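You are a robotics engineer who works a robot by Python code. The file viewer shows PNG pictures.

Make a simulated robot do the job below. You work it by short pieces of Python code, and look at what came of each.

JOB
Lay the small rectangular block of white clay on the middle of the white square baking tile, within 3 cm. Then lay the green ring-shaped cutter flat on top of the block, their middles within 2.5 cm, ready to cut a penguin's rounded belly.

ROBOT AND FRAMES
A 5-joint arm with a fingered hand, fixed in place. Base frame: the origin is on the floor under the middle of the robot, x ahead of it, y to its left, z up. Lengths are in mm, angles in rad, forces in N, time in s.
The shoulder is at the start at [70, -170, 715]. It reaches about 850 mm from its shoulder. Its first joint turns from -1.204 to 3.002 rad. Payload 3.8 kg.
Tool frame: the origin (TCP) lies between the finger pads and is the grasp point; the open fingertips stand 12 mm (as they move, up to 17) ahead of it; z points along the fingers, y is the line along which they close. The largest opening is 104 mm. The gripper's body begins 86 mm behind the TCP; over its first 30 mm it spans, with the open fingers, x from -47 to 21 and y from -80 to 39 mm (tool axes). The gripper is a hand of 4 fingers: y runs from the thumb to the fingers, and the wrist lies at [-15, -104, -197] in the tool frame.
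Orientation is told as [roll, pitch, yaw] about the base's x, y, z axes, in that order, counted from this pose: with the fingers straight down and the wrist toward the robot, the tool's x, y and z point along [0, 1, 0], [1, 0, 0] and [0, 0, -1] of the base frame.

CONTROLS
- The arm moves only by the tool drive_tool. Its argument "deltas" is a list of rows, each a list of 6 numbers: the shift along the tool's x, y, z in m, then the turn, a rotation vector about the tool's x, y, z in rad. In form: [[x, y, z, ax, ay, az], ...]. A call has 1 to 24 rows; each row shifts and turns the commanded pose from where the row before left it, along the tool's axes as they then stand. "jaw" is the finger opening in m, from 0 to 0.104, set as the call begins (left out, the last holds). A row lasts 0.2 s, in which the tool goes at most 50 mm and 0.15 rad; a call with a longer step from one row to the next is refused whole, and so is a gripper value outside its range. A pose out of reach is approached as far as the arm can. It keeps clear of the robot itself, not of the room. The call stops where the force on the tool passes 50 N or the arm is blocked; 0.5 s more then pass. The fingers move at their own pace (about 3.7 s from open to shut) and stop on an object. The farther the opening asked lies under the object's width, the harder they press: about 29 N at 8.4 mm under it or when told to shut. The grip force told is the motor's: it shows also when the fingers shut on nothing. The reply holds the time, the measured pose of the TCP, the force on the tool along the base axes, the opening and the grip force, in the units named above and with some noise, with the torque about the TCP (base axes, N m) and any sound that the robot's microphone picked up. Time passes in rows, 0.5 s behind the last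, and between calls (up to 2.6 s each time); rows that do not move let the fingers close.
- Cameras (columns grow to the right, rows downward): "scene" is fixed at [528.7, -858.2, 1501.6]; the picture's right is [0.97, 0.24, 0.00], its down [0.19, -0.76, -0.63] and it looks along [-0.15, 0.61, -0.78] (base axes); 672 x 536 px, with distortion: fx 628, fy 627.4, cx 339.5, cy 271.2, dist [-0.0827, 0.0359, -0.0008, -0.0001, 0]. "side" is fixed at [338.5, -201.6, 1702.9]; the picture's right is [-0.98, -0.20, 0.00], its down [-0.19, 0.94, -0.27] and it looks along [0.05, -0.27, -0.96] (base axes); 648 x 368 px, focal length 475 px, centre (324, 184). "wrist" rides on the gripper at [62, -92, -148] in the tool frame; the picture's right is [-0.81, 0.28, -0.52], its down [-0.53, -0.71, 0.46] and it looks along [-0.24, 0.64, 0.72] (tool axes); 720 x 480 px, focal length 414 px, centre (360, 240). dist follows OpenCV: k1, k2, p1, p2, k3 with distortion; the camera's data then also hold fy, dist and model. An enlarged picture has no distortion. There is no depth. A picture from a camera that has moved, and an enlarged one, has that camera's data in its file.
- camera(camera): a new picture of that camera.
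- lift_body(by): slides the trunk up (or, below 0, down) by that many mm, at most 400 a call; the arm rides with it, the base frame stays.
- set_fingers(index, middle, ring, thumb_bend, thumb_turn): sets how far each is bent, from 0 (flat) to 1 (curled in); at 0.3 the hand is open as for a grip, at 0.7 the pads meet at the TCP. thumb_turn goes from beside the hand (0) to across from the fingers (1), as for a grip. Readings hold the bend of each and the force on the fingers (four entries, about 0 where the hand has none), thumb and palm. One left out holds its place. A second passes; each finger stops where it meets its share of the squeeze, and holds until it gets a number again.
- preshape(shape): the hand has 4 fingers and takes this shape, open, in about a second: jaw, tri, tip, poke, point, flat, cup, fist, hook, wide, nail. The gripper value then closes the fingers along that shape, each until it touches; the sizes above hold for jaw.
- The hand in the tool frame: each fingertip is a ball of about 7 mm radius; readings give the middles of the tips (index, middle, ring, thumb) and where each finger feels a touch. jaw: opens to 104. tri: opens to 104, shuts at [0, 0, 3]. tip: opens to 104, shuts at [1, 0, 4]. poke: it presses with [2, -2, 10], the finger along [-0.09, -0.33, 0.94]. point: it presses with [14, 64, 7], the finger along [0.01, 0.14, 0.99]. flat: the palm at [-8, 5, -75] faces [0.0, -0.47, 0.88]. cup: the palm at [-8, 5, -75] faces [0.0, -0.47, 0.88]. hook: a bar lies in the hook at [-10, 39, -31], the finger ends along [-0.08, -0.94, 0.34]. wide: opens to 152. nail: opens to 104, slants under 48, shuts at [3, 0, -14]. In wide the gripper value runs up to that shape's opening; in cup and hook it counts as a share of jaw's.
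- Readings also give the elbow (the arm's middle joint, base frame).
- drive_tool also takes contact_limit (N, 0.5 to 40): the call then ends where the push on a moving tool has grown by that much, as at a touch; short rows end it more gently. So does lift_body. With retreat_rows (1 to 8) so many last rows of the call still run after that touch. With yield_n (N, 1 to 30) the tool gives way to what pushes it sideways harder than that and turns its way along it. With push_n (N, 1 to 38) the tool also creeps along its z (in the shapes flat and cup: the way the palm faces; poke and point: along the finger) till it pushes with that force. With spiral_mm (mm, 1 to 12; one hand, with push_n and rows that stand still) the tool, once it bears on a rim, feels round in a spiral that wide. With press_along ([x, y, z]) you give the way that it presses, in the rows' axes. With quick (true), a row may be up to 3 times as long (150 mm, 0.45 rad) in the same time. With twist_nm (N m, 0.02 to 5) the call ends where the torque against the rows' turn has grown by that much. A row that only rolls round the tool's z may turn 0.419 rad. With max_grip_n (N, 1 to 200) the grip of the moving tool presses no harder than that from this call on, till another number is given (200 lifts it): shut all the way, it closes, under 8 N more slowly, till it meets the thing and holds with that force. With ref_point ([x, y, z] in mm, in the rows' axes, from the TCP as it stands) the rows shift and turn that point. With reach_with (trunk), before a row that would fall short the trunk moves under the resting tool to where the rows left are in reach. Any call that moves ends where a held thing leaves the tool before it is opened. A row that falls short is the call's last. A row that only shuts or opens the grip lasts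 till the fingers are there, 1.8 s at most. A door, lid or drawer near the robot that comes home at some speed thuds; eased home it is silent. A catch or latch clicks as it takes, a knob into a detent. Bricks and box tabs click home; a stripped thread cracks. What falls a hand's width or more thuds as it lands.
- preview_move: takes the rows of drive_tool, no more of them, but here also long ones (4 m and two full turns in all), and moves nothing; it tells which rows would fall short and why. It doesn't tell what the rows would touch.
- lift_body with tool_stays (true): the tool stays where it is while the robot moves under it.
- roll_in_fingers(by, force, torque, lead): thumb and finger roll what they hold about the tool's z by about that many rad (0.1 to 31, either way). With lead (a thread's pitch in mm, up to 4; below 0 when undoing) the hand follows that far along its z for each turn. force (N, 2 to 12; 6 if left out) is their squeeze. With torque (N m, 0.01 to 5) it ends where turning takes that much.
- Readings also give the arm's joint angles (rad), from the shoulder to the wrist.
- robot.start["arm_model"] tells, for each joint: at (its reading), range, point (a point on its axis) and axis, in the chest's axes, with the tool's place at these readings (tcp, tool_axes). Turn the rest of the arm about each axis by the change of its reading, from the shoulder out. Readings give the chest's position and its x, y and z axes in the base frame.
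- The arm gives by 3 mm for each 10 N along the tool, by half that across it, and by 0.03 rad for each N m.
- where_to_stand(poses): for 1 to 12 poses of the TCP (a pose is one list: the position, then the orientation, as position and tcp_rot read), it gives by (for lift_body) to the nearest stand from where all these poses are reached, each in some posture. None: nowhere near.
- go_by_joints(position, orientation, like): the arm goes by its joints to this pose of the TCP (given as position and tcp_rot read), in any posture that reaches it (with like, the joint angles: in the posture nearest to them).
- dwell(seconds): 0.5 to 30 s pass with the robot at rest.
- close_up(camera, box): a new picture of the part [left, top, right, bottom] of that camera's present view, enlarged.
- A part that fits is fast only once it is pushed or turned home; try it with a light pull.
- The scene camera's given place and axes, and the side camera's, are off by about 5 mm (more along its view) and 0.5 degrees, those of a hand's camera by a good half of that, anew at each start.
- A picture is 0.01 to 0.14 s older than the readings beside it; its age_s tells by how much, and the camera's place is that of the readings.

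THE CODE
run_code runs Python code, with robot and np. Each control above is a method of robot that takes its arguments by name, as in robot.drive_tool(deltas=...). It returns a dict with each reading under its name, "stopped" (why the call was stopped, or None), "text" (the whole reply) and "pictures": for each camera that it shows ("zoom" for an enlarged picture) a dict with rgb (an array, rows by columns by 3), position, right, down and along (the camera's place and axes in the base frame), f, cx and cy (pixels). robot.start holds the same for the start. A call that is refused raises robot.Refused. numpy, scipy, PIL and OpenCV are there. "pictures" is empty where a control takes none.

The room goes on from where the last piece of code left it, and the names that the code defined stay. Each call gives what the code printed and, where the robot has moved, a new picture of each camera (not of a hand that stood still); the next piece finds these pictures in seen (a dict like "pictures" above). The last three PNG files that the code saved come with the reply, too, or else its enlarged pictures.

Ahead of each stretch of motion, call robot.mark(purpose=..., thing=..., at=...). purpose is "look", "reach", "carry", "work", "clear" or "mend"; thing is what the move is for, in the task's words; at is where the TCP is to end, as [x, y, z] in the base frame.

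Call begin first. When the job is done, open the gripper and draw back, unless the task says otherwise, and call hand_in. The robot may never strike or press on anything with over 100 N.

Request:
begin()

```text
The code runs in /workdir/runs/start0.
time: 0.0
position: [596.4, -49.8, 963.8]
tcp_rot: [-0.001, 0.001, 0.0]
ft_force: [0.0, -0.1, 1.0]
torque: [-0.01, 0.0, 0.0]
gripper_width: 103.9
grasp_force: 0.0
shape: jaw
bend: [0.3, 0.3, 0.3, 0.3, 0.97]
finger forces: [0.1, 0.0, 0.0, 0.1, 0.1, 0.1]
fingertips: [[5.7, 58.1, 3.0], [-10.5, 59.4, 4.2], [-28.5, 58.9, -0.1], [0.1, -59.7, 1.4]]
joint angles: [2.217, -0.173, 0.0, 0.367, 0.0, -1.936, 0.173]
elbow: [320.0, -111.7, 937.5]
trunk travel left (down, up): [-167.0, 773.0]
chest position: [-0.2, -0.6, 715.3]
chest axes: [[1.0, 0.0, 0.0], [0.0, 1.0, 0.0001], [0.0, -0.0001, 1.0]]
at 0 s; pictures: scene, wrist, side
```

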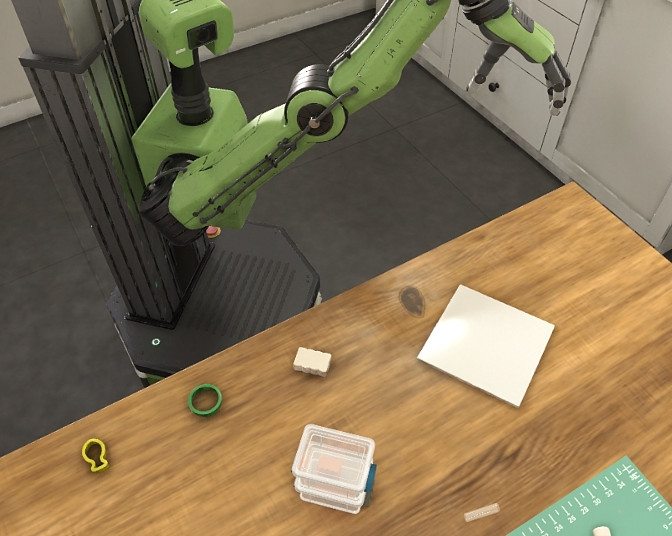

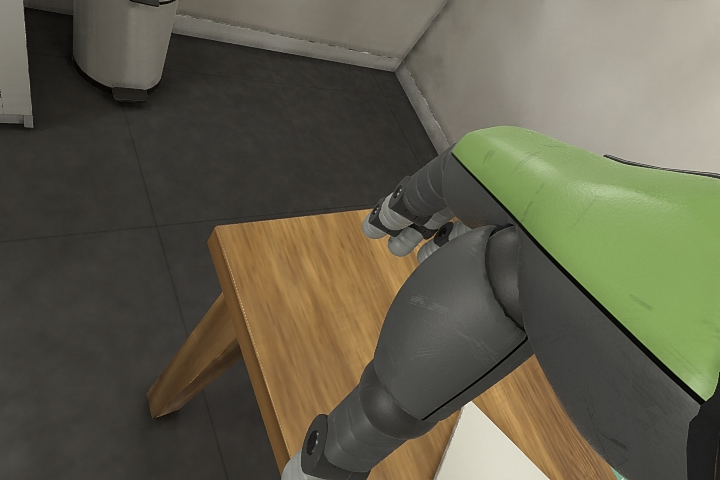

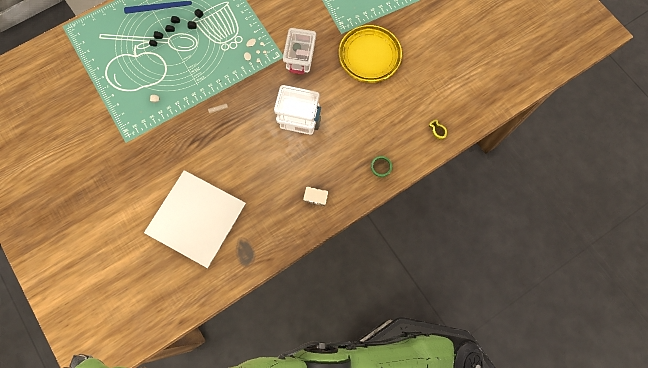

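```python
import json
print({k:v for k,v in robot.start.items() if k not in('pictures','text')})
for k,p in robot.start['pictures'].items():
    print(k,{a:b for a,b in p.items() if a!='rgb'})
from PIL import Image
def zoom(cam,box,name):
    r=robot.close_up(camera=cam,box=box)
    p=r['pictures']['zoom']
    Image.fromarray(p['rgb']).save(name+'.png')
    print(name,p['rgb'].shape,{a:b for a,b in p.items() if a!='rgb'})
    return p
zb1=zoom('scene',[272,328,352,392],'zb1')
zb2=zoom('side',[276,172,356,218],'zb2')
```

```text
{'stopped': None, 'time': 0.0, 'position': [596.4, -49.8, 963.8], 'tcp_rot': [-0.001, 0.001, 0.0], 'ft_force': [0.0, -0.1, 1.0], 'torque': [-0.01, 0.0, 0.0], 'gripper_width': 103.9, 'grasp_force': 0.0, 'shape': 'jaw', 'bend': [0.3, 0.3, 0.3, 0.3, 0.97], 'finger forces': [0.1, 0.0, 0.0, 0.1, 0.1, 0.1], 'fingertips': [[5.7, 58.1, 3.0], [-10.5, 59.4, 4.2], [-28.5, 58.9, -0.1], [0.1, -59.7, 1.4]], 'joint angles': [2.217, -0.173, 0.0, 0.367, 0.0, -1.936, 0.173], 'elbow': [320.0, -111.7, 937.5], 'trunk travel left (down, up)': [-167.0, 773.0], 'chest position': [-0.2, -0.6, 715.3], 'chest axes': [[1.0, 0.0, 0.0], [0.0, 1.0, 0.0001], [0.0, -0.0001, 1.0]], 'arm_model': {'at': [2.21587, -0.17244, 0.0, 0.36582, 0.0, -1.93592, 0.17226], 'range': [[-1.15192, 2.96706], [-0.40143, 2.56563], [0.0, 0.0], [0.03491, 2.51327], [0.0, 0.0], [-2.00713, 2.00713], [-3.00197, 3.00197]], 'point': [[70.0, -100.4, 0.1], [70.0, -169.5, 0.1], [150.1, -152.0, 60.4], [319.4, -111.3, 224.9], [391.6, -94.9, 285.2], [491.8, -64.0, 446.9], [524.9, -64.0, 403.0]], 'axis': [[0.0, -1.0, 0.0001], [0.6014, -0.0001, -0.799], [0.0, 0.0, 0.0], [0.137, -0.9852, 0.1032], [0.0, 0.0, 0.0], [0.137, -0.9852, 0.1032], [0.6019, 0.0, -0.7986]], 'slides': [False, False, False, False, False, False, False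], 'tcp': [596.2, -49.0, 249.7], 'tool_axes': [[-0.0002, 1.0, -0.0001], [1.0, 0.0002, 0.0001], [0.0001, -0.0001, -1.0]]}}
scene {'position': array([ 528.7, -858.2, 1501.6]), 'right': array([0.97  , 0.2429, 0.    ]), 'down': array([ 0.1891, -0.7553, -0.6274]), 'along': array([-0.1524,  0.6086, -0.7787]), 'f': 628.0, 'cx': 339.5, 'cy': 271.2, 'fy': 627.4, 'dist': array([-0.0827,  0.0359, -0.0008, -0.0001,  0.    ]), 'model': 'radial', 'age_s': 0.041}
wrist {'position': array([ 502.8,   13.3, 1112.7]), 'right': array([ 0.2744, -0.8101,  0.5181]), 'down': array([-0.7128, -0.533 , -0.4558]), 'along': array([ 0.6454, -0.2443, -0.7237]), 'f': 414.0, 'cx': 360.0, 'cy': 240.0, 'age_s': 0.047}
side {'position': array([ 338.5, -201.6, 1702.9]), 'right': array([-0.9797, -0.2005,  0.    ]), 'down': array([-0.1929,  0.9426, -0.2725]), 'along': array([ 0.0546, -0.2669, -0.9622]), 'f': 474.9, 'cx': 324.0, 'cy': 184.0, 'age_s': 0.021}
zb1 (538, 672, 3) {'position': array([ 528.7, -858.2, 1501.6]), 'right': array([0.97  , 0.2429, 0.    ]), 'down': array([ 0.1891, -0.7553, -0.6274]), 'along': array([-0.1524,  0.6086, -0.7787]), 'f': 5233.4, 'cx': 566.1, 'cy': -474.5, 'age_s': 0.041}
zb2 (368, 648, 3) {'position': array([ 338.5, -201.6, 1702.9]), 'right': array([-0.9797, -0.2005,  0.    ]), 'down': array([-0.1929,  0.9426, -0.2725]), 'along': array([ 0.0546, -0.2669, -0.9622]), 'f': 3799.3, 'cx': 388.0, 'cy': 96.0, 'age_s': 0.021}
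at 0 s; pictures: zb1.png, zb2.png
```

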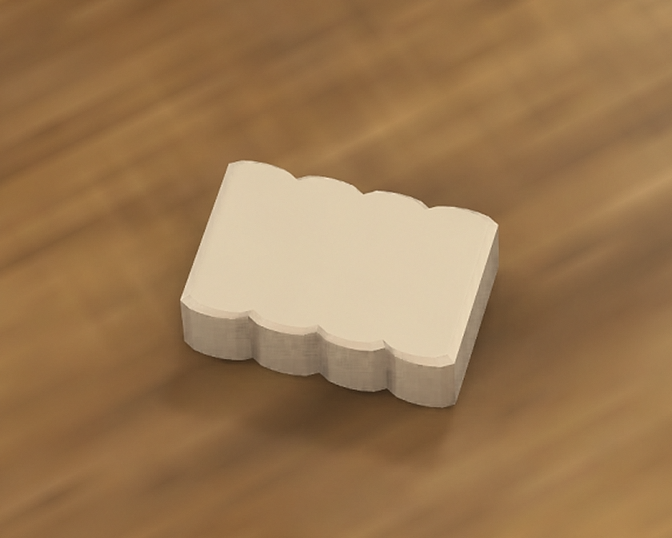

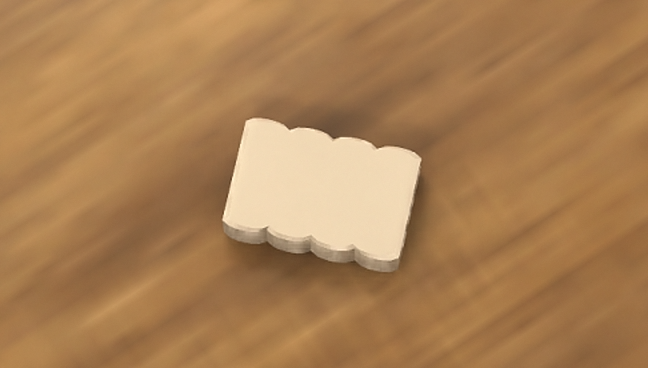

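```python
zr1=zoom('scene',[165,368,245,432],'zr1')
zr2=zoom('side',[342,143,422,189],'zr2')
```

```text
zr1 (538, 672, 3) {'position': array([ 528.7, -858.2, 1501.6]), 'right': array([0.97  , 0.2429, 0.    ]), 'down': array([ 0.1891, -0.7553, -0.6274]), 'along': array([-0.1524,  0.6086, -0.7787]), 'f': 5139.4, 'cx': 1446.6, 'cy': -796.2, 'age_s': 0.041}
zr2 (368, 648, 3) {'position': array([ 338.5, -201.6, 1702.9]), 'right': array([-0.9797, -0.2005,  0.    ]), 'down': array([-0.1929,  0.9426, -0.2725]), 'along': array([ 0.0546, -0.2669, -0.9622]), 'f': 3799.3, 'cx': -140.0, 'cy': 328.0, 'age_s': 0.021}
at 0 s; pictures: zr1.png, zr2.png
```

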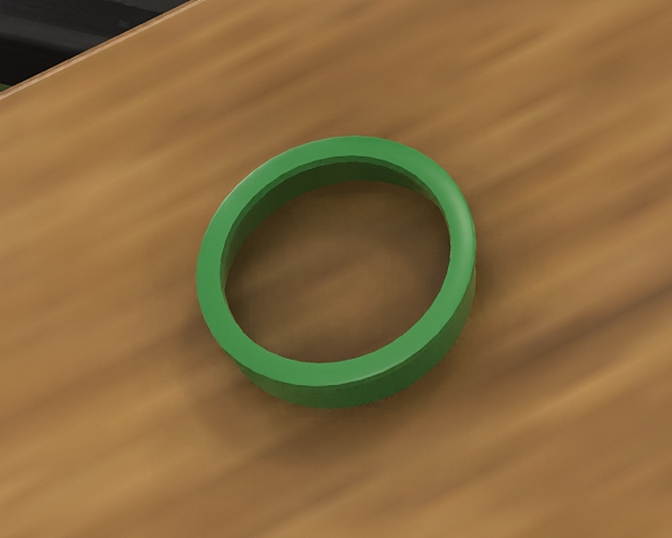

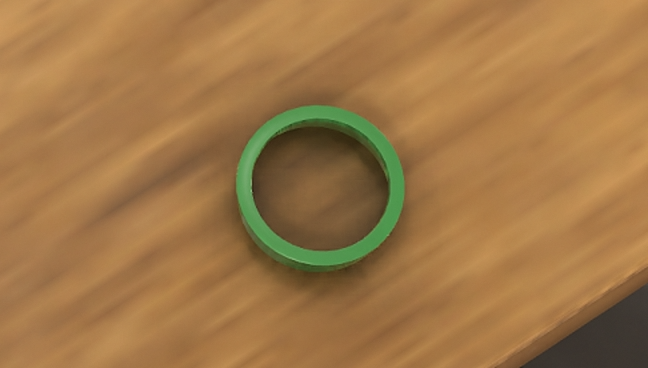

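```python
zt1=zoom('scene',[400,275,575,415],'zt1')
zt2=zoom('side',[95,162,295,276],'zt2')
zm=zoom('side',[90,0,330,136],'zm')
```

```text
zt1 (538, 672, 3) {'position': array([ 528.7, -858.2, 1501.6]), 'right': array([0.97  , 0.2429, 0.    ]), 'down': array([ 0.1891, -0.7553, -0.6274]), 'along': array([-0.1524,  0.6086, -0.7787]), 'f': 2361.4, 'cx': -227.8, 'cy': -13.5, 'age_s': 0.041}
zt2 (368, 648, 3) {'position': array([ 338.5, -201.6, 1702.9]), 'right': array([-0.9797, -0.2005,  0.    ]), 'down': array([-0.1929,  0.9426, -0.2725]), 'along': array([ 0.0546, -0.2669, -0.9622]), 'f': 1533.0, 'cx': 740.4, 'cy': 71.0, 'age_s': 0.021}
zm (368, 648, 3) {'position': array([ 338.5, -201.6, 1702.9]), 'right': array([-0.9797, -0.2005,  0.    ]), 'down': array([-0.1929,  0.9426, -0.2725]), 'along': array([ 0.0546, -0.2669, -0.9622]), 'f': 1282.2, 'cx': 631.8, 'cy': 496.8, 'age_s': 0.021}
at 0 s; pictures: zt1.png, zt2.png, zm.png
```

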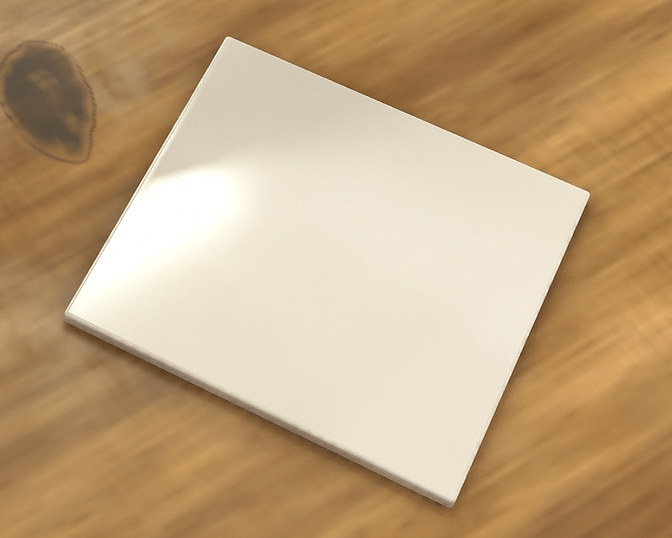

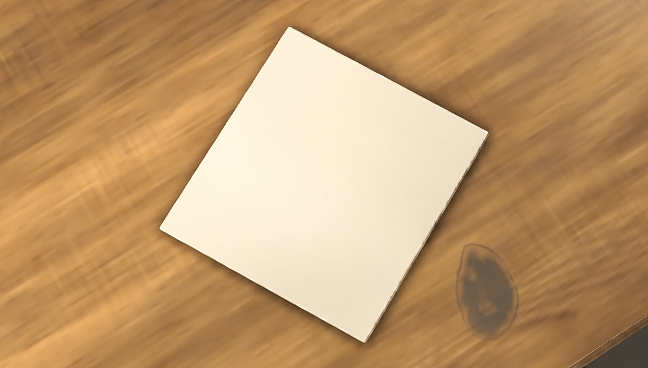

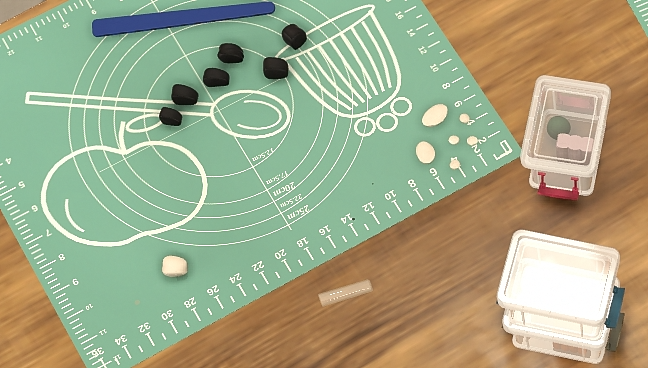

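```python
import cv2
from scipy.spatial.transform import Rotation as Rot
from scipy.optimize import least_squares
np.set_printoptions(precision=3,suppress=True,linewidth=160)
def ray(p,uv):
    u,v=uv
    if 'dist' in p:
        K=np.array([[p['f'],0,p['cx']],[0,p.get('fy',p['f']),p['cy']],[0,0,1]])
        x,y=cv2.undistortPoints(np.array([[[u,v]]],float),K,np.array(p['dist']))[0,0]
    else:
        x=(u-p['cx'])/p['f'];y=(v-p['cy'])/p['f']
    d=np.array(p['along'])+x*np.array(p['right'])+y*np.array(p['down'])
    return np.array(p['position'],float),d/np.linalg.norm(d)
def tri(*obs):
    A=np.zeros((3,3));b=np.zeros(3);rs=[ray(p,uv) for p,uv in obs]
    for o,d in rs:
        M=np.eye(3)-np.outer(d,d);A+=M;b+=M@o
    X=np.linalg.solve(A,b)
    return X,[np.linalg.norm(np.cross(X-o,d)) for o,d in rs]
def onz(p,uv,z):
    o,d=ray(p,uv);return o+d*(z-o[2])/d[2]
def proj(p,X):
    d=np.array(X)-p['position'];z=d@p['along'];x=d@p['right']/z;y=d@p['down']/z
    if 'dist' in p:
        k1,k2,p1,p2,k3=p['dist'];r2=x*x+y*y;s=1+k1*r2+k2*r2*r2
        x,y=x*s+2*p1*x*y+p2*(r2+2*x*x),y*s+p1*(r2+2*y*y)+2*p2*x*y
    return np.array([p['cx']+p['f']*x,p['cy']+p.get('fy',p['f'])*y])
T=[]
for a,b in [((228,37),(366,342)),((590,193),(160,229)),((453,502),(290,27)),((65,314),(488,131))]:
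    X,e=tri((zt1,a),(zt2,b));T.append(X);print('tile',X,e)
T=np.array(T);print(T.mean(0),[np.linalg.norm(T[i]-T[i-1]) for i in range(4)])
B=[]
for a,b in [((229,163),(399,260)),((498,224),(223,220)),((455,362),(246,120)),((181,299),(421,157)),((297,179),(354,246)),((363,194),(311,236)),((429,209),(267,226)),((385,342),(290,129)),((318,326),(334,139)),((251,311),(378,148))]:
    X,e=tri((zb1,a),(zb2,b));B.append(X);print('block',X,e)
B=np.array(B);print(B[:4].mean(0),[np.linalg.norm(B[:4][i]-B[:4][i-1]) for i in range(4)])
print('ring',tri((zr1,(336,260)),(zr2,(320.5,185))))
```

```text
tile [ 573.637 -251.634  754.537] [np.float64(8.646752181443269), np.float64(8.64675218144325)]
tile [ 717.049 -292.789  755.025] [np.float64(9.147334920523944), np.float64(9.147334920524077)]
tile [ 674.801 -436.195  755.303] [np.float64(8.850466407850107), np.float64(8.850466407850194)]
tile [ 532.269 -395.329  756.32 ] [np.float64(9.072776108492816), np.float64(9.07277610849289)]
[ 624.439 -343.987  755.296] [np.float64(149.54163730222862), np.float64(149.20160449029592), np.float64(149.50014010573202), np.float64(148.2782464864295)]
block [ 371.799 -423.208  763.613] [np.float64(9.060011556456868), np.float64(9.060011556456963)]
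block [ 417.734 -424.039  764.335] [np.float64(8.96634720267862), np.float64(8.966347202678635)]
block [ 417.549 -450.893  764.909] [np.float64(8.932278584993806), np.float64(8.932278584993684)]
block [ 371.731 -450.538  764.865] [np.float64(8.971853079955341), np.float64(8.971853079955391)]
block [ 383.701 -424.135  764.818] [np.float64(9.001422329288165), np.float64(9.00142232928831)]
block [ 394.954 -424.376  765.028] [np.float64(8.941918711538916), np.float64(8.941918711539016)]
block [ 406.313 -424.602  765.301] [np.float64(9.038238200260501), np.float64(9.038238200260507)]
block [ 405.923 -450.637  765.865] [np.float64(8.966535770531417), np.float64(8.966535770531424)]
block [ 394.532 -450.373  765.633] [np.float64(8.821071043985123), np.float64(8.821071043985048)]
block [ 383.178 -450.341  765.516] [np.float64(8.694385414387485), np.float64(8.694385414387593)]
[ 394.703 -437.17   764.43 ] [np.float64(27.358272540848354), np.float64(45.948345001172), np.float64(26.861027616419864), np.float64(45.819989325442435)]
ring (array([ 273.812, -528.569,  760.814]), [np.float64(9.007481036285206), np.float64(9.007481036285174)])
at 0 s; pictures: none, as the robot has not moved
```

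```python
zh=zoom('scene',[450,20,590,132],'zh')
zw1=zoom('wrist',[400,360,580,480],'zw1')
zw2=zoom('wrist',[170,170,470,370],'zw2')
```

```text
zh (538, 672, 3) {'position': array([ 528.7, -858.2, 1501.6]), 'right': array([0.97 , 0.243, 0.   ]), 'down': array([ 0.189, -0.755, -0.627]), 'along': array([-0.152,  0.609, -0.779]), 'f': 2884.0, 'cx': -508.2, 'cy': 1181.1, 'age_s': 0.041}
zw1 (480, 720, 3) {'position': array([ 502.8,   13.3, 1112.7]), 'right': array([ 0.274, -0.81 ,  0.518]), 'down': array([-0.713, -0.533, -0.456]), 'along': array([ 0.645, -0.244, -0.724]), 'f': 1656.0, 'cx': -160.0, 'cy': -480.0, 'age_s': 0.047}
zw2 (480, 720, 3) {'position': array([ 502.8,   13.3, 1112.7]), 'right': array([ 0.274, -0.81 ,  0.518]), 'down': array([-0.713, -0.533, -0.456]), 'along': array([ 0.645, -0.244, -0.724]), 'f': 993.6, 'cx': 456.0, 'cy': 168.0, 'age_s': 0.047}
at 0 s; pictures: zh.png, zw1.png, zw2.png
```

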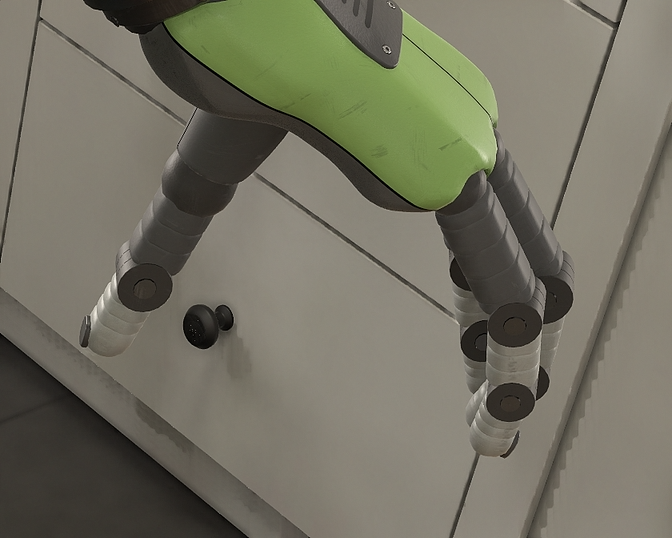

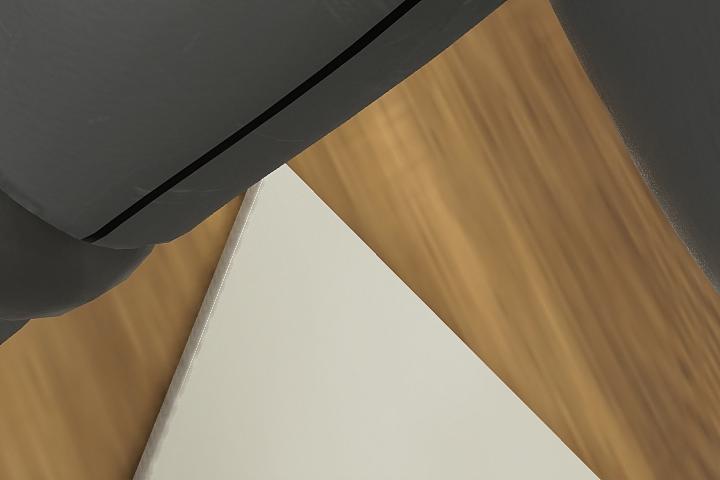

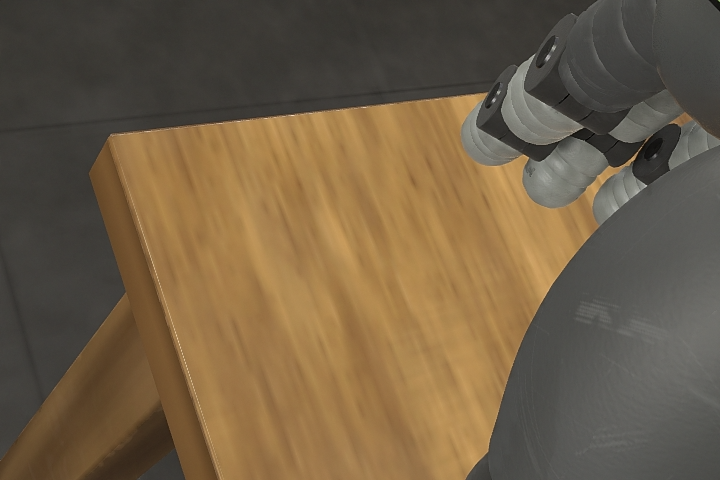

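```python
R0=np.array([[0,1,0],[1,0,0],[0,0,-1]],float).T
def Rof(rpy): return Rot.from_euler('xyz',rpy).as_matrix()@R0
def rpyof(R): return Rot.from_matrix(R@R0.T).as_euler('xyz')
st=robot.start
Rs=Rof(st['tcp_rot']);Ps=np.array(st['position'])
tips=[Ps+Rs@np.array(t) for t in st['fingertips']]
for t in tips: print(t,proj(zh,t),proj(zw2,t),proj(st['pictures']['side'],t))
zc1=zoom('scene',[530,150,620,222],'zc1')
zc2=zoom('side',[0,283,150,368],'zc2')
zc3=zoom('side',[280,232,520,368],'zc3')
```

```text
[654.497 -44.103 960.736] [519.378 372.06 ] [498.069 130.976] [ 88.964 383.612]
[655.796 -60.304 959.551] [521.259 406.679] [553.205 167.917] [ 92.186 371.634]
[655.3  -78.3  963.87] [522.021 429.661] [625.327 202.601] [ 95.189 359.145]
[536.699 -49.701 962.46 ] [138.306 323.212] [336.901 698.128] [167.749 397.349]
zc1 (538, 672, 3) {'position': array([ 528.7, -858.2, 1501.6]), 'right': array([0.97 , 0.243, 0.   ]), 'down': array([ 0.189, -0.755, -0.627]), 'along': array([-0.152,  0.609, -0.779]), 'f': 4506.3, 'cx': -1377.9, 'cy': 889.3, 'age_s': 0.041}
zc2 (368, 648, 3) {'position': array([ 338.5, -201.6, 1702.9]), 'right': array([-0.98 , -0.201,  0.   ]), 'down': array([-0.193,  0.943, -0.273]), 'along': array([ 0.055, -0.267, -0.962]), 'f': 2051.6, 'cx': 1399.7, 'cy': -426.9, 'age_s': 0.021}
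zc3 (368, 648, 3) {'position': array([ 338.5, -201.6, 1702.9]), 'right': array([-0.98 , -0.201,  0.   ]), 'down': array([-0.193,  0.943, -0.273]), 'along': array([ 0.055, -0.267, -0.962]), 'f': 1282.2, 'cx': 118.8, 'cy': -128.8, 'age_s': 0.021}
at 0 s; pictures: zc1.png, zc2.png, zc3.png
```

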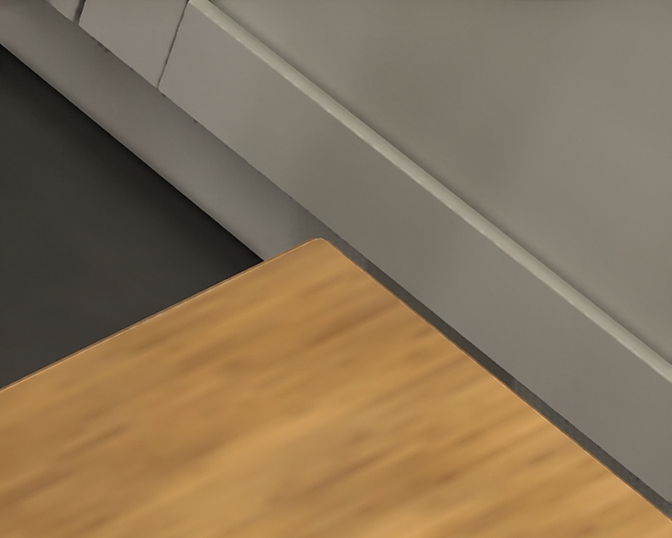

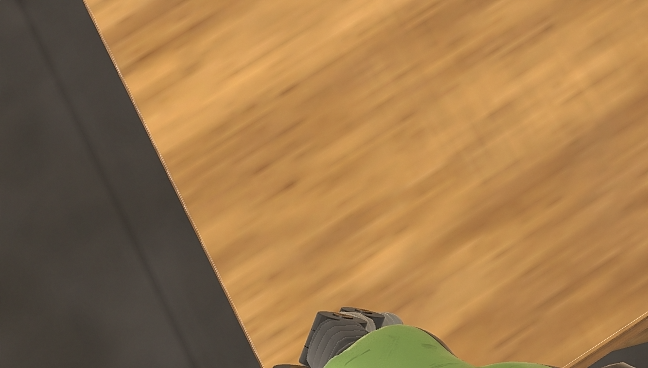

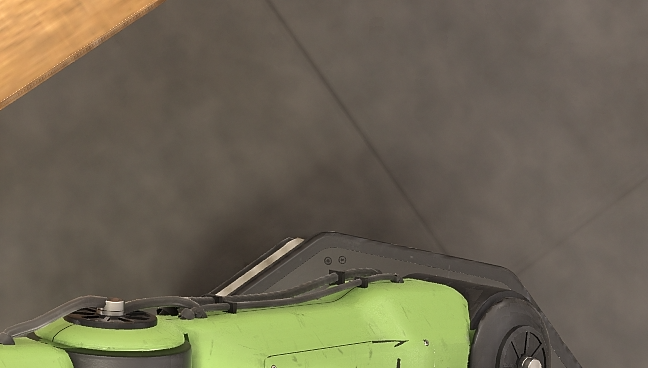

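```python
def corr(p,c,Rt=None):
    q=dict(p)
    t=np.array(c[:3]);w=np.array(c[3:6])
    if Rt is not None: t=Rt@t;w=Rt@w
    Q=Rot.from_rotvec(w).as_matrix()
    q['position']=np.array(p['position'])+t
    for k in('right','down','along'): q[k]=Q@np.array(p[k])
    return q
# observations: (cam, picture, Rtool, uv, point name or xyz)
obs=[]
for i,(a,b) in enumerate([((228,37),(366,342)),((590,193),(160,229)),((453,502),(290,27)),((65,314),(488,131))]):
    obs+=[('scene',zt1,None,a,'T%d'%i,2),('side',zt2,None,b,'T%d'%i,1.5)]
for i,(a,b) in enumerate([((229,163),(399,260)),((498,224),(223,220)),((455,362),(246,120)),((181,299),(421,157))]):
    obs+=[('scene',zb1,None,a,'B%d'%i,3),('side',zb2,None,b,'B%d'%i,2)]
obs+=[('scene',zr1,None,(336,260),'R',3),('side',zr2,None,(320.5,185),'R',2)]
obs+=[('scene',zc1,None,(320,237),'C',3),('wrist',zw2,Rs,(110,134),'C',2),('wrist',zw1,Rs,(276,153),'T1',4)]
obs+=[('scene',zh,None,(108,335),tips[3],4),('scene',zh,None,(492,435),tips[2],4)]
obs+=[('wrist',zw2,Rs,(491,137),tips[0],5),('wrist',zw2,Rs,(553,177),tips[1],5),('wrist',zw2,Rs,(623,207),tips[2],6)]
init={**{'T%d'%i:T[i] for i in range(4)},**{'B%d'%i:B[i] for i in range(4)},'R':np.array([274,-528,761.]),'C':np.array([750,0,750.])}
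ci={'scene':0,'side':1,'wrist':2}
def bundle(obs,init,extra=None):
    names=list(init)
    def res(x):
        C=x[:18].reshape(3,6);P=dict(zip(names,x[18:].reshape(-1,3)));r=[]
        for cam,p,Rt,uv,X,s in obs:
            q=corr(p,C[ci[cam]],Rt);X=P[X] if isinstance(X,str) else X
            r+=list((proj(q,X)-uv)/s)
        for i,s in enumerate((1,1,.6)):
            r+=list(C[i,:3]/(4*s))+list(C[i,3:]/(0.007*s))
        zt=np.array([P['T%d'%i][2] for i in range(4)]);r+=list((zt-zt.mean())/.4)
        if extra: r+=extra(P,C)
        return np.array(r)
    x0=np.r_[np.zeros(18),np.concatenate([init[n] for n in names])]
    s=least_squares(res,x0,x_scale=np.r_[np.tile([1,1,1,.001,.001,.001],3),np.ones(3*len(names))])
    cov=np.linalg.inv(s.jac.T@s.jac);sd=np.sqrt(np.diag(cov))[18:].reshape(-1,3)
    C=s.x[:18].reshape(3,6);P=dict(zip(names,s.x[18:].reshape(-1,3)))
    print('cost',s.cost);print(C*[1,1,1,1000,1000,1000])
    for n,d in zip(names,sd):print(n,P[n],d)
    return C,P,s
C,P,s=bundle(obs,init)
am=st['arm_model']
def fk(q,h=0):
    R=np.eye(3);t=np.zeros(3);pts=[]
    for i in range(7):
        a=np.array(am['axis'][i]);p=np.array(am['point'][i]);pts.append(R@p+t)
        if np.linalg.norm(a)<.5: continue
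        Q=Rot.from_rotvec(a/np.linalg.norm(a)*(q[i]-am['at'][i])).as_matrix()
        t=t+R@(p-Q@p);R=R@Q
    c=np.array([-0.2,-0.6,715.3+h])
    return R@np.array(am['tcp'])+t+c,R@np.array(am['tool_axes']).T,np.array(pts)+c
print(fk(st['joint angles']))
```

```text
cost 4.578293161599273
[[ 2.633  0.567 -0.704  4.306 -0.323 -6.645]
 [-2.391 -0.498  0.537 -1.364  7.65  -6.271]
 [-0.269  1.489 -0.114 -2.559 -0.467 -1.999]]
T0 [ 571.755 -252.992  758.271] [1.349 1.703 1.895]
T1 [ 714.112 -295.312  758.285] [1.46  1.528 1.841]
T2 [ 671.344 -437.722  758.321] [1.754 1.74  1.902]
T3 [ 529.663 -395.443  758.37 ] [1.599 1.762 1.901]
B0 [ 369.312 -421.928  766.334] [1.77  2.027 2.653]
B1 [ 415.189 -423.193  767.053] [1.699 1.927 2.511]
B2 [ 414.833 -449.973  767.531] [1.762 1.954 2.56 ]
B3 [ 369.066 -449.186  767.469] [1.835 2.05  2.702]
R [ 270.596 -526.161  762.994] [2.282 2.361 3.27 ]
C [742.21   36.487 746.664] [1.477 1.695 2.326]
(array([595.62 , -49.228, 965.884]), array([[-0.   ,  1.   ,  0.002],
       [ 1.   ,  0.   ,  0.   ],
       [ 0.   ,  0.002, -1.   ]]), array([[  69.8  , -101.   ,  715.4  ],
       [  69.8  , -170.1  ,  715.4  ],
       [ 149.824, -152.544,  775.785],
       [ 318.92 , -111.713,  940.462],
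       [ 390.972,  -95.261, 1000.924],
       [ 490.783,  -64.276, 1162.848],
       [ 523.981,  -64.265, 1119.022]]))
at 0 s; pictures: none, as the robot has not moved
```

```python
J=[0,1,3,5,6]
lo=np.array([am['range'][j][0] for j in J]+[-167]);hi=np.array([am['range'][j][1] for j in J]+[773])
def full(x):
    q=np.zeros(7);q[J]=x[:5];return q
def ik6(p,R,x0):
    def r(x):
        pp,RR,_=fk(full(x),x[5]);return np.r_[(pp-p),300*Rot.from_matrix(RR@R.T).as_rotvec()]
    s=least_squares(r,np.clip(x0,lo+1e-3,hi-1e-3),bounds=(lo,hi),x_scale=[1,1,1,1,1,300])
    return s.x,np.linalg.norm(s.fun)
x0=np.r_[np.array(st['joint angles'])[J],0]
rng=np.random.default_rng(0)
for name,p in [('block',[392,-436,762]),('tile',[622,-345,770]),('ring',[271,-526,762])]:
    print(name)
    for yaw in range(15,-121,-15):
        sols=[]
        for h in (-100,100,300,500):
            xi=x0.copy();xi[5]=h;xi[0]=1.3-h/600;xi[2]=1.3;xi[1]=.5
            x,e=ik6(np.array(p),Rof([0,0,np.radians(yaw)]),xi)
            if e<1 and not any(np.allclose(x,y,atol=.5) for y in sols): sols.append(x)
        print(' ',yaw,*sols)
```

```text
block
  15
  0
  -15
  -30
  -45 [ -0.201   0.547   1.499  -0.885   1.012 631.46 ]
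  -60 [ -0.199   0.624   1.768  -1.298   1.26  554.851]
  -75 [ -0.116   0.643   1.879  -1.63    1.43  503.351]
  -90 [  0.007   0.645   1.927  -1.933   1.567 456.05 ]
  -105
  -120
tile
  15
  0 [   2.217    0.309    0.157   -1.728   -0.309 -141.777]
  -15
  -30 [  0.468   0.307   1.282  -1.177   0.466 501.375]
  -45
  -60
  -75
  -90
  -105
  -120
ring
  15 [ -0.974   1.367   1.44    0.29    1.153 543.852]
  0 [ -0.925   1.276   1.505   0.066   1.276 559.664]
  -15 [ -0.881   1.2     1.573  -0.17    1.406 570.29 ]
  -30 [ -0.857   1.166   1.657  -0.42    1.577 570.521]
  -45 [ -0.137   0.529   0.686  -0.127   0.974 762.869] [ -0.957   1.313   1.805  -0.689   1.96  543.468]
  -60 [ -0.473   0.737   1.439  -0.755   1.466 651.198]
  -75 [ -0.427   0.72    1.487  -0.995   1.64  640.737]
  -90 [ -0.336   0.673   1.449  -1.183   1.778 642.785]
  -105 [ -0.224   0.62    1.344  -1.319   1.913 652.988]
  -120 [ -0.087   0.565   1.152  -1.385   2.052 673.068]
at 0 s; pictures: none, as the robot has not moved
```

```python
def show(r): print(r['text'] if 'text' in r else r)
for poses in ([[392,-436,768,0,0,-1.59]],[[392,-436,768,0,0,-1.59],[392,-436,830,0,0,-1.59]],[[622,-345,775,0,0,-0.58]],[[271,-526,768,0,0,-0.5]],[[271,-526,768,0,0,-1.1]],[[392,-436,768,0,0,0]],[[392,-436,768,0,0,-1.59],[622,-345,775,0,0,-0.58]]):
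    try: print(poses);show(robot.where_to_stand(poses=poses))
    except Exception as e: print('ERR',e)
def Rg(yaw,phi=0,psi=0):  # yaw, then lean about tool y (phi) and tool x (psi)
    return Rof([0,0,yaw])@Rot.from_euler('YX',[phi,psi]).as_matrix()
def ikfree(p,h,yaw,phi,psi,free,xi):
    a0=np.array([yaw,phi,psi],float)
    def r(x):
        a=a0.copy();a[free]=x[5]
        pp,RR,_=fk(full(x),h);return np.r_[(pp-p),300*Rot.from_matrix(RR@Rg(*a).T).as_rotvec()]
    s=least_squares(r,np.r_[np.clip(xi[:5],lo[:5]+1e-3,hi[:5]-1e-3),a0[free]],bounds=(np.r_[lo[:5],-4],np.r_[hi[:5],4]))
    return s.x,np.linalg.norm(s.fun)
print('start pose, yaw free, trunk rising')
x=x0
for h in range(0,601,50):
    x,e=ikfree(Ps,h,0,0,0,0,x);print(h,x,round(e,1),fk(full(x),h)[2][3])
print('tile, yaw free');x=np.array([.468,.307,1.28,-1.18,.47])
for h in range(350,701,50):
    x,e=ikfree(np.array([622,-345,775]),h,-.5,0,0,0,x);print(h,x,round(e,1),fk(full(x),h)[2][3])
print('block, phi free');x=np.array([0,.645,1.93,-1.93,1.57])
for h in range(350,701,50):
    x,e=ikfree(np.array([392,-436,768]),h,-1.59,0,0,1,x);print(h,x,round(e,1),fk(full(x),h)[2][3])
```

```text
[[392, -436, 768, 0, 0, -1.59]]
by: None
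[[392, -436, 768, 0, 0, -1.59], [392, -436, 830, 0, 0, -1.59]]
by: None
[[622, -345, 775, 0, 0, -0.58]]
by: 200.0
[[271, -526, 768, 0, 0, -0.5]]
by: None
[[271, -526, 768, 0, 0, -1.1]]
by: None
[[392, -436, 768, 0, 0, 0]]
by: None
[[392, -436, 768, 0, 0, -1.59], [622, -345, 775, 0, 0, -0.58]]
by: None
start pose, yaw free, trunk rising
0 [ 2.204 -0.172  0.388 -1.946  0.169  0.003] 0.0 [ 321.899 -112.053  937.209]
50 [ 2.042 -0.178  0.588 -2.007  0.126  0.056] 22.1 [ 354.07  -109.969  943.437]
100 [ 1.9   -0.186  0.721 -2.007  0.08   0.11 ] 43.7 [ 375.991 -107.478  951.219]
150 [ 1.707 -0.195  0.936 -2.007  0.018  0.179] 58.5 [ 395.722 -104.462  940.144]
200 [ 1.48  -0.205  1.205 -2.007 -0.049  0.243] 63.3 [ 403.48  -100.986  914.964]
250 [ 1.277 -0.214  1.432 -2.007 -0.105  0.285] 58.0 [395.922 -98.199 897.626]
300 [ 1.113 -0.219  1.59  -2.007 -0.152  0.313] 45.2 [380.138 -96.487 895.445]
350 [ 0.98  -0.222  1.696 -2.007 -0.195  0.336] 27.0 [361.325 -95.551 905.484]
400 [ 0.87  -0.223  1.765 -2.007 -0.236  0.361] 4.9 [342.03  -95.035 924.683]
450 [ 0.757 -0.223  1.781 -1.922 -0.27   0.372] 0.0 [318.688 -95.143 945.054]
500 [ 0.649 -0.22   1.766 -1.802 -0.293  0.371] 0.0 [293.63  -96.048 969.366]
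550 [ 0.554 -0.215  1.726 -1.668 -0.306  0.362] 0.0 [269.578 -97.718 999.006]
600 [ 0.476 -0.208  1.662 -1.524 -0.309  0.346] 0.0 [ 248.285 -100.157 1033.679]
tile, yaw free
350 [ 0.636  0.352  1.569 -1.646  0.48  -0.609] 0.0 [ 282.904 -287.271  826.708]
400 [ 0.561  0.341  1.508 -1.51   0.49  -0.589] 0.0 [ 265.189 -283.686  860.375]
450 [ 0.505  0.327  1.42  -1.361  0.486 -0.562] 0.0 [ 251.312 -279.097  898.4  ]
500 [ 0.47   0.31   1.3   -1.198  0.469 -0.528] 0.0 [ 242.783 -273.601  940.663]
550 [ 0.462  0.29   1.14  -1.021  0.44  -0.492] 0.0 [ 241.344 -267.354  987.497]
600 [ 0.49   0.269  0.92  -0.819  0.401 -0.456] 0.0 [ 249.9   -260.555 1040.631]
650 [ 0.595  0.247  0.552 -0.544  0.344 -0.419] 0.0 [ 278.767 -253.311 1109.422]
700 [ 0.698  0.233  0.192 -0.263  0.295 -0.386] 22.6 [ 304.705 -248.466 1181.318]
block, phi free
350 [-0.047  0.782  2.285 -2.007  1.864  0.354] 36.3 [  88.118 -409.35   823.448]
400 [ 0.002  0.704  2.105 -2.007  1.678  0.145] 20.3 [  99.856 -390.039  856.866]
450 [ 0.045  0.647  1.929 -1.999  1.542 -0.028] 0.0 [ 111.495 -374.723  896.128]
500 [-0.152  0.664  1.931 -1.664  1.798  0.196] 4.4 [  58.538 -379.457  946.776]
550 [-0.144  0.616  1.782 -1.543  1.759  0.158] 18.6 [  59.393 -366.211  986.925]
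600 [-0.121  0.567  1.615 -1.407  1.723  0.135] 32.4 [  64.646 -352.663 1027.719]
650 [-0.083  0.521  1.425 -1.251  1.69   0.127] 45.7 [  74.912 -339.142 1069.572]
700 [-0.026  0.477  1.201 -1.065  1.66   0.135] 58.4 [  91.487 -325.918 1113.132]
at 0 s; pictures: scene, wrist, side
```

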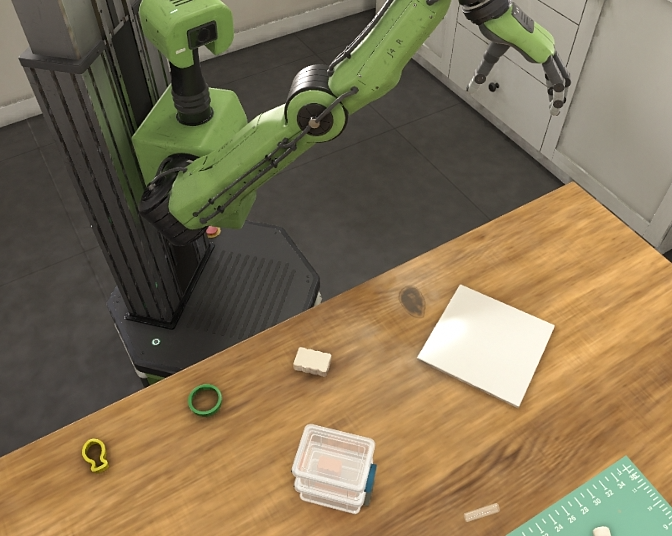

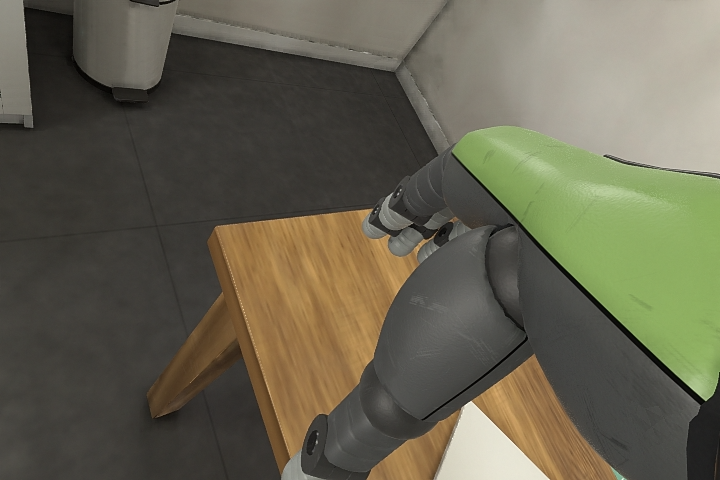

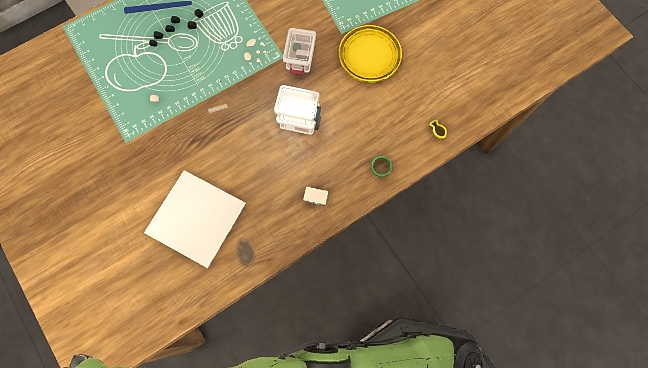

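```python
def delta(p0,R0_,p1,R1):
    return list(R0_.T@(np.array(p1)-p0)/1000)+list(Rot.from_matrix(R0_.T@R1).as_rotvec())
for p,R in [([392,-436,830],Rg(-1.59)),([392,-436,768],Rg(-1.59)),([271,-526,768],Rg(-1.1)),([560,-155,930],Rof([0,-.3,0]))]:
    print(p);show(robot.preview_move(deltas=[delta(Ps,Rs,p,R)]))
pb=np.array([392,-436,768.])
for yaw in(-1.59,-1.5):
  for phi in(-.1,0,.1):
    for psi in(-.1,-.05,0,.05):
        x,e=ik6(pb,Rg(yaw,phi,psi),np.array([0,.645,1.93,-1.93,1.57,456]));print(yaw,phi,psi,x,round(e,1))
print('yaw 0')
for phi in(-.3,-.2,-.1,0,.1,.2,.3):
    for psi in(-.1,0):
        x,e=ik6(pb,Rg(0,phi,psi),np.array([-.5,.9,1.5,-.3,1.0,556]));print(phi,psi,x,round(e,1))
zx1=zoom('scene',[260,400,410,520],'zx1')
zx2=zoom('side',[240,72,360,140],'zx2')
```

```text
[392, -436, 830]
would fall short: row 1 (row 1: the arm is stretched; short by 455.0 mm and 1.588 rad; no clear posture reaches the last pose from here; with reach_with the robot looks for a place from which the rows are in reach)
fingertips at the last pose, as now bent (base frame): [[397.0, -493.0, 827.0], [380.0, -494.0, 826.0], [363.0, -494.0, 830.0], [393.0, -376.0, 828.0]]
[392, -436, 768]
would fall short: row 1 (row 1: the arm is stretched; short by 477.0 mm and 1.588 rad; the last pose is in reach with the trunk moved by 450.0 mm; with reach_with the robot looks for a place from which the rows are in reach)
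fingertips at the last pose, as now bent (base frame): [[397.0, -493.0, 765.0], [380.0, -494.0, 764.0], [363.0, -494.0, 768.0], [393.0, -376.0, 766.0]]
[271, -526, 768]
would fall short: row 1 (row 1: the arm is stretched; short by 607.0 mm and 1.1 rad; the last pose is in reach with the trunk moved by 650.0 mm; with reach_with the robot looks for a place from which the rows are in reach)
fingertips at the last pose, as now bent (base frame): [[303.0, -574.0, 765.0], [288.0, -583.0, 764.0], [273.0, -590.0, 768.0], [244.0, -473.0, 766.0]]
[560, -155, 930]
would fall short: row 1 (row 1: joint 4 at its end (1 is at the shoulder); short by 112.0 mm and 0.297 rad; the last pose is in reach with the trunk moved by -150.0 mm; with reach_with the robot looks for a place from which the rows are in reach)
fingertips at the last pose, as now bent (base frame): [[616.0, -148.0, 945.0], [617.0, -165.0, 944.0], [616.0, -182.0, 948.0], [504.0, -154.0, 911.0]]
-1.59 -0.1 -0.1 [  0.031   0.685   1.936  -2.007   1.503 442.431] 27.5
-1.59 -0.1 -0.05 [  0.051   0.659   1.903  -2.007   1.494 451.017] 17.5
-1.59 -0.1 0 [  0.07    0.634   1.869  -2.007   1.486 459.032] 7.2
-1.59 -0.1 0.05 [  0.071   0.601   1.802  -1.954   1.49  482.638] 0.0
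-1.59 0 -0.1 [  0.005   0.707   2.016  -2.007   1.582 426.839] 17.2
-1.59 0 -0.05 [  0.022   0.68    1.987  -2.007   1.572 435.069] 7.0
-1.59 0 0 [  0.017   0.646   1.929  -1.954   1.576 458.529] 0.0
-1.59 0 0.05 [ -0.014   0.595   1.795  -1.794   1.595 511.908] 0.0
-1.59 0.1 -0.1 [ -0.021   0.733   2.094  -2.007   1.666 409.708] 7.8
-1.59 0.1 -0.05 [ -0.024   0.7     2.052  -1.969   1.665 428.233] 0.0
-1.59 0.1 0 [ -0.069   0.653   1.94   -1.818   1.688 477.95 ] 0.0
-1.59 0.1 0.05 [ -0.089   0.604   1.812  -1.667   1.693 526.171] 0.0
-1.5 -0.1 -0.1 [  0.023   0.705   1.994  -2.007   1.438 427.557] 20.5
-1.5 -0.1 -0.05 [  0.042   0.676   1.959  -2.007   1.427 437.041] 11.2
-1.5 -0.1 0 [  0.062   0.65    1.923  -2.007   1.417 445.971] 1.6
-1.5 -0.1 0.05 [  0.035   0.603   1.806  -1.877   1.436 493.2  ] 0.0
-1.5 0 -0.1 [  0.001   0.724   2.068  -2.007   1.518 412.764] 9.1
-1.5 0 -0.05 [  0.014   0.694   2.034  -1.999   1.507 424.103] 0.0
-1.5 0 0 [ -0.029   0.645   1.919  -1.853   1.532 474.905] 0.0
-1.5 0 0.05 [ -0.047   0.596   1.786  -1.708   1.539 524.002] 0.0
-1.5 0.1 -0.1 [ -0.033   0.746   2.132  -1.986   1.609 402.275] 0.0
-1.5 0.1 -0.05 [ -0.084   0.701   2.033  -1.847   1.635 449.196] 0.0
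-1.5 0.1 0 [ -0.112   0.654   1.921  -1.709   1.643 494.521] 0.0
-1.5 0.1 0.05 [ -0.119   0.603   1.789  -1.568   1.636 540.444] 0.0
yaw 0
-0.3 -0.1 [ -0.128   0.422   1.023  -0.154   0.118 726.879] 16.4
-0.3 0 [  0.051   0.36    0.694  -0.095   0.02  770.714] 18.8
-0.2 -0.1 [ -0.809   1.531   2.017  -0.593   1.394 460.2  ] 0.0
-0.2 0 [ -0.952   1.791   2.004  -0.597   1.673 461.211] 0.0
-0.1 -0.1 [ -0.819   1.524   1.948  -0.451   1.456 469.5  ] 0.0
-0.1 0 [ -0.937   1.746   1.939  -0.449   1.687 468.48 ] 0.0
0 -0.1 [ -0.825   1.519   1.881  -0.31    1.519 475.057] 0.0
0 0 [ -0.925   1.712   1.872  -0.301   1.712 472.741] 0.0
0.1 -0.1 [ -0.827   1.514   1.815  -0.17    1.582 476.997] 0.0
0.1 0 [ -0.914   1.684   1.805  -0.154   1.745 473.612] 0.0
0.2 -0.1 [ -0.824   1.509   1.75   -0.032   1.645 475.477] 0.0
0.2 0 [ -0.901   1.661   1.74   -0.009   1.784 470.98 ] 0.0
0.3 -0.1 [ -0.818   1.503   1.688   0.103   1.708 470.69 ] 0.0
0.3 0 [ -0.886   1.642   1.675   0.134   1.828 464.893] 0.0
zx1 (538, 672, 3) {'position': array([ 528.7, -858.2, 1501.6]), 'right': array([0.97 , 0.243, 0.   ]), 'down': array([ 0.189, -0.755, -0.627]), 'along': array([-0.152,  0.609, -0.779]), 'f': 2738.2, 'cx': 355.7, 'cy': -564.5, 'age_s': 0.041}
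zx2 (368, 648, 3) {'position': array([ 338.5, -201.6, 1702.9]), 'right': array([-0.98 , -0.201,  0.   ]), 'down': array([-0.193,  0.943, -0.273]), 'along': array([ 0.055, -0.267, -0.962]), 'f': 2564.5, 'cx': 453.6, 'cy': 605.2, 'age_s': 0.021}
at 0 s; pictures: scene, wrist, side, zx1.png, zx2.png
```

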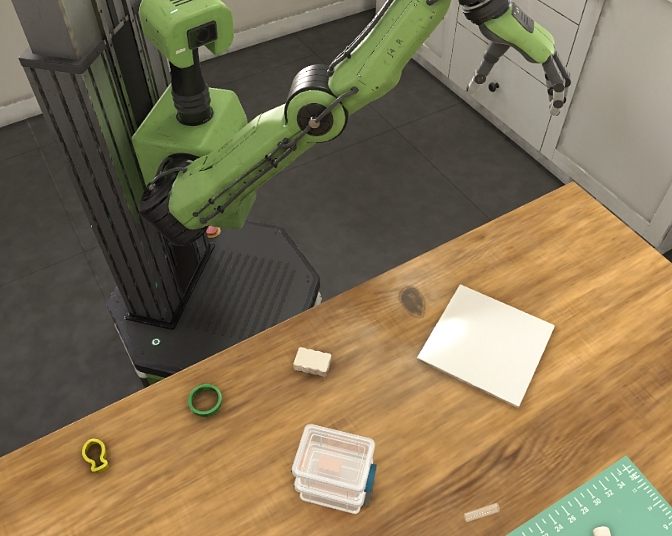

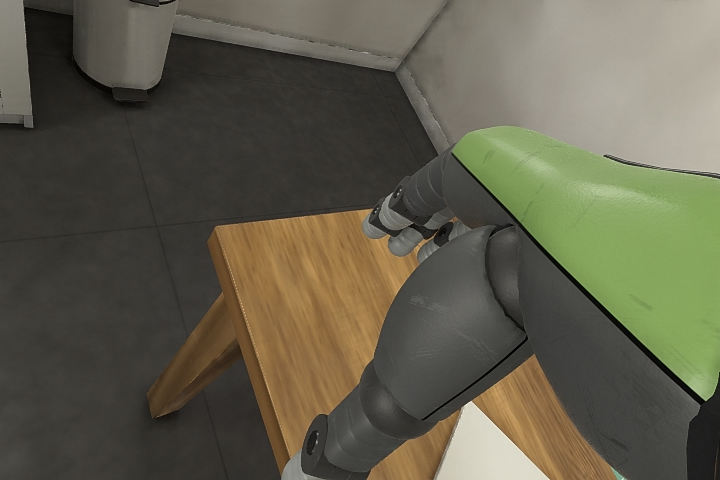

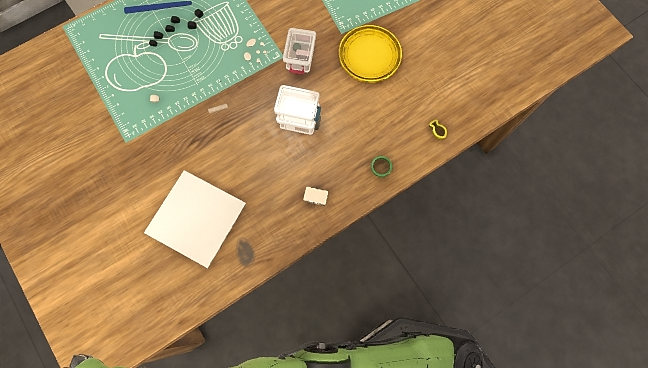

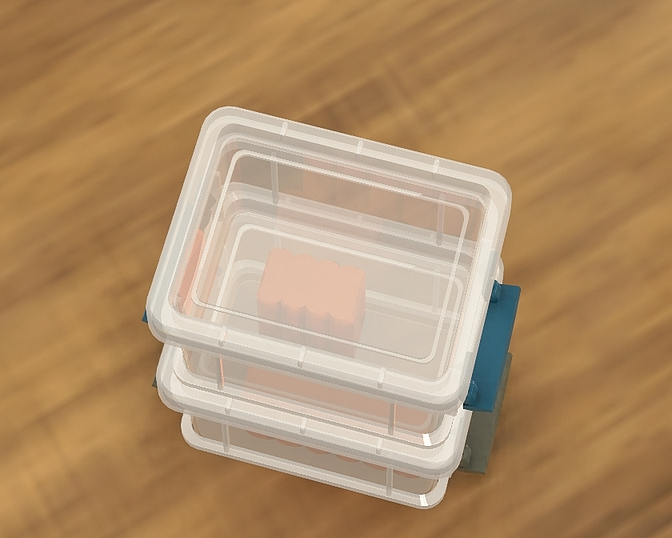

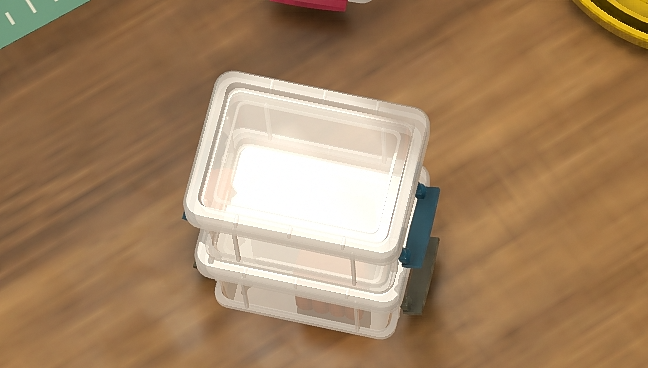

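```python
S=lambda p:corr(p,C[0]); D=lambda p:corr(p,C[1])
print('box',tri((S(zx1),(213,108)),(D(zx2),(398,256))),tri((S(zx1),(508,178)),(D(zx2),(186,214))))
sc=S(st['pictures']['scene'])
print('edge',onz(sc,(0,457),749),onz(sc,(300,313),749),onz(sc,(571,181),749))
def iknear(p,Rd,h,xi,w=(1,1,.3),m=.03):
    W=np.array(w)
    def r(x):
        pp,RR,_=fk(full(x),h);return np.r_[(pp-p)*3,30*W*Rot.from_matrix(Rd.T@RR).as_rotvec()]
    s=least_squares(r,np.clip(xi[:5],lo[:5]+m+1e-3,hi[:5]-m-1e-3),bounds=(lo[:5]+m,hi[:5]-m))
    pp,RR,pts=fk(full(s.x),h)
    return s.x,pp,RR,pts
for X,Z,pit in [(596,900,-.3),(610,900,-.25),(630,900,-.18),(620,920,-.22),(670,870,0)]:
    x=x0[:5];out=[]
    for h in range(0,501,50):
        x,pp,RR,pts=iknear(np.array([X,-155,Z]),Rof([0,pit,0]),h,x,m=0)
        out.append([h,x[2],x[3],np.linalg.norm(Rot.from_matrix(RR.T@Rof([0,pit,0])).as_rotvec()),pts[3][0],pts[3][2]])
    out=np.array(out);print(X,Z,pit,'q3min',out[:,1].min(),'q5min',out[:,2].min(),'err',out[:,3].max(),'elbow',out[:,4].max(),out[:,5].min(),x)
```

```text
box (array([ 422.645, -565.719,  846.236]), [np.float64(0.8147574556632259), np.float64(0.8147574556633848)]) (array([ 500.649, -566.533,  846.961]), [np.float64(0.258786034752929), np.float64(0.2587860347529809)])
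edge [  40.911 -662.444  749.   ] [ 350.345 -354.262  749.   ] [737.693  33.755 749.   ]
596 900 -0.3 q3min 0.034910000000000004 q5min -2.0071299999999996 err 2.9415221164124707 elbow 409.0524728059628 931.5666950552618 [ 1.375 -0.072  0.035 -1.942 -2.781]
610 900 -0.25 q3min 0.034910000000000004 q5min -2.0071299999999996 err 2.945923627995119 elbow 409.5839883551073 915.5919413403673 [ 1.384 -0.071  0.035 -1.887 -2.777]
630 900 -0.18 q3min 0.2535419921546918 q5min -2.0071299999999996 err 0.9975546679201339 elbow 409.77818813523925 885.3843549011181 [ 0.468 -0.     1.76  -1.402  0.   ]
620 920 -0.22 q3min 0.034910000000000004 q5min -2.0071299999999996 err 1.2100475528377932 elbow 410.2201124840382 901.2333810177906 [ 1.422 -0.04   0.035 -1.597 -0.622]
670 870 0 q3min 0.672102893368325 q5min -2.0071299999999996 err 0.38186278376676513 elbow 410.5298879489806 832.4994073897087 [ 0.654 -0.     1.391 -1.4    0.   ]
at 0 s; pictures: none, as the robot has not moved
```

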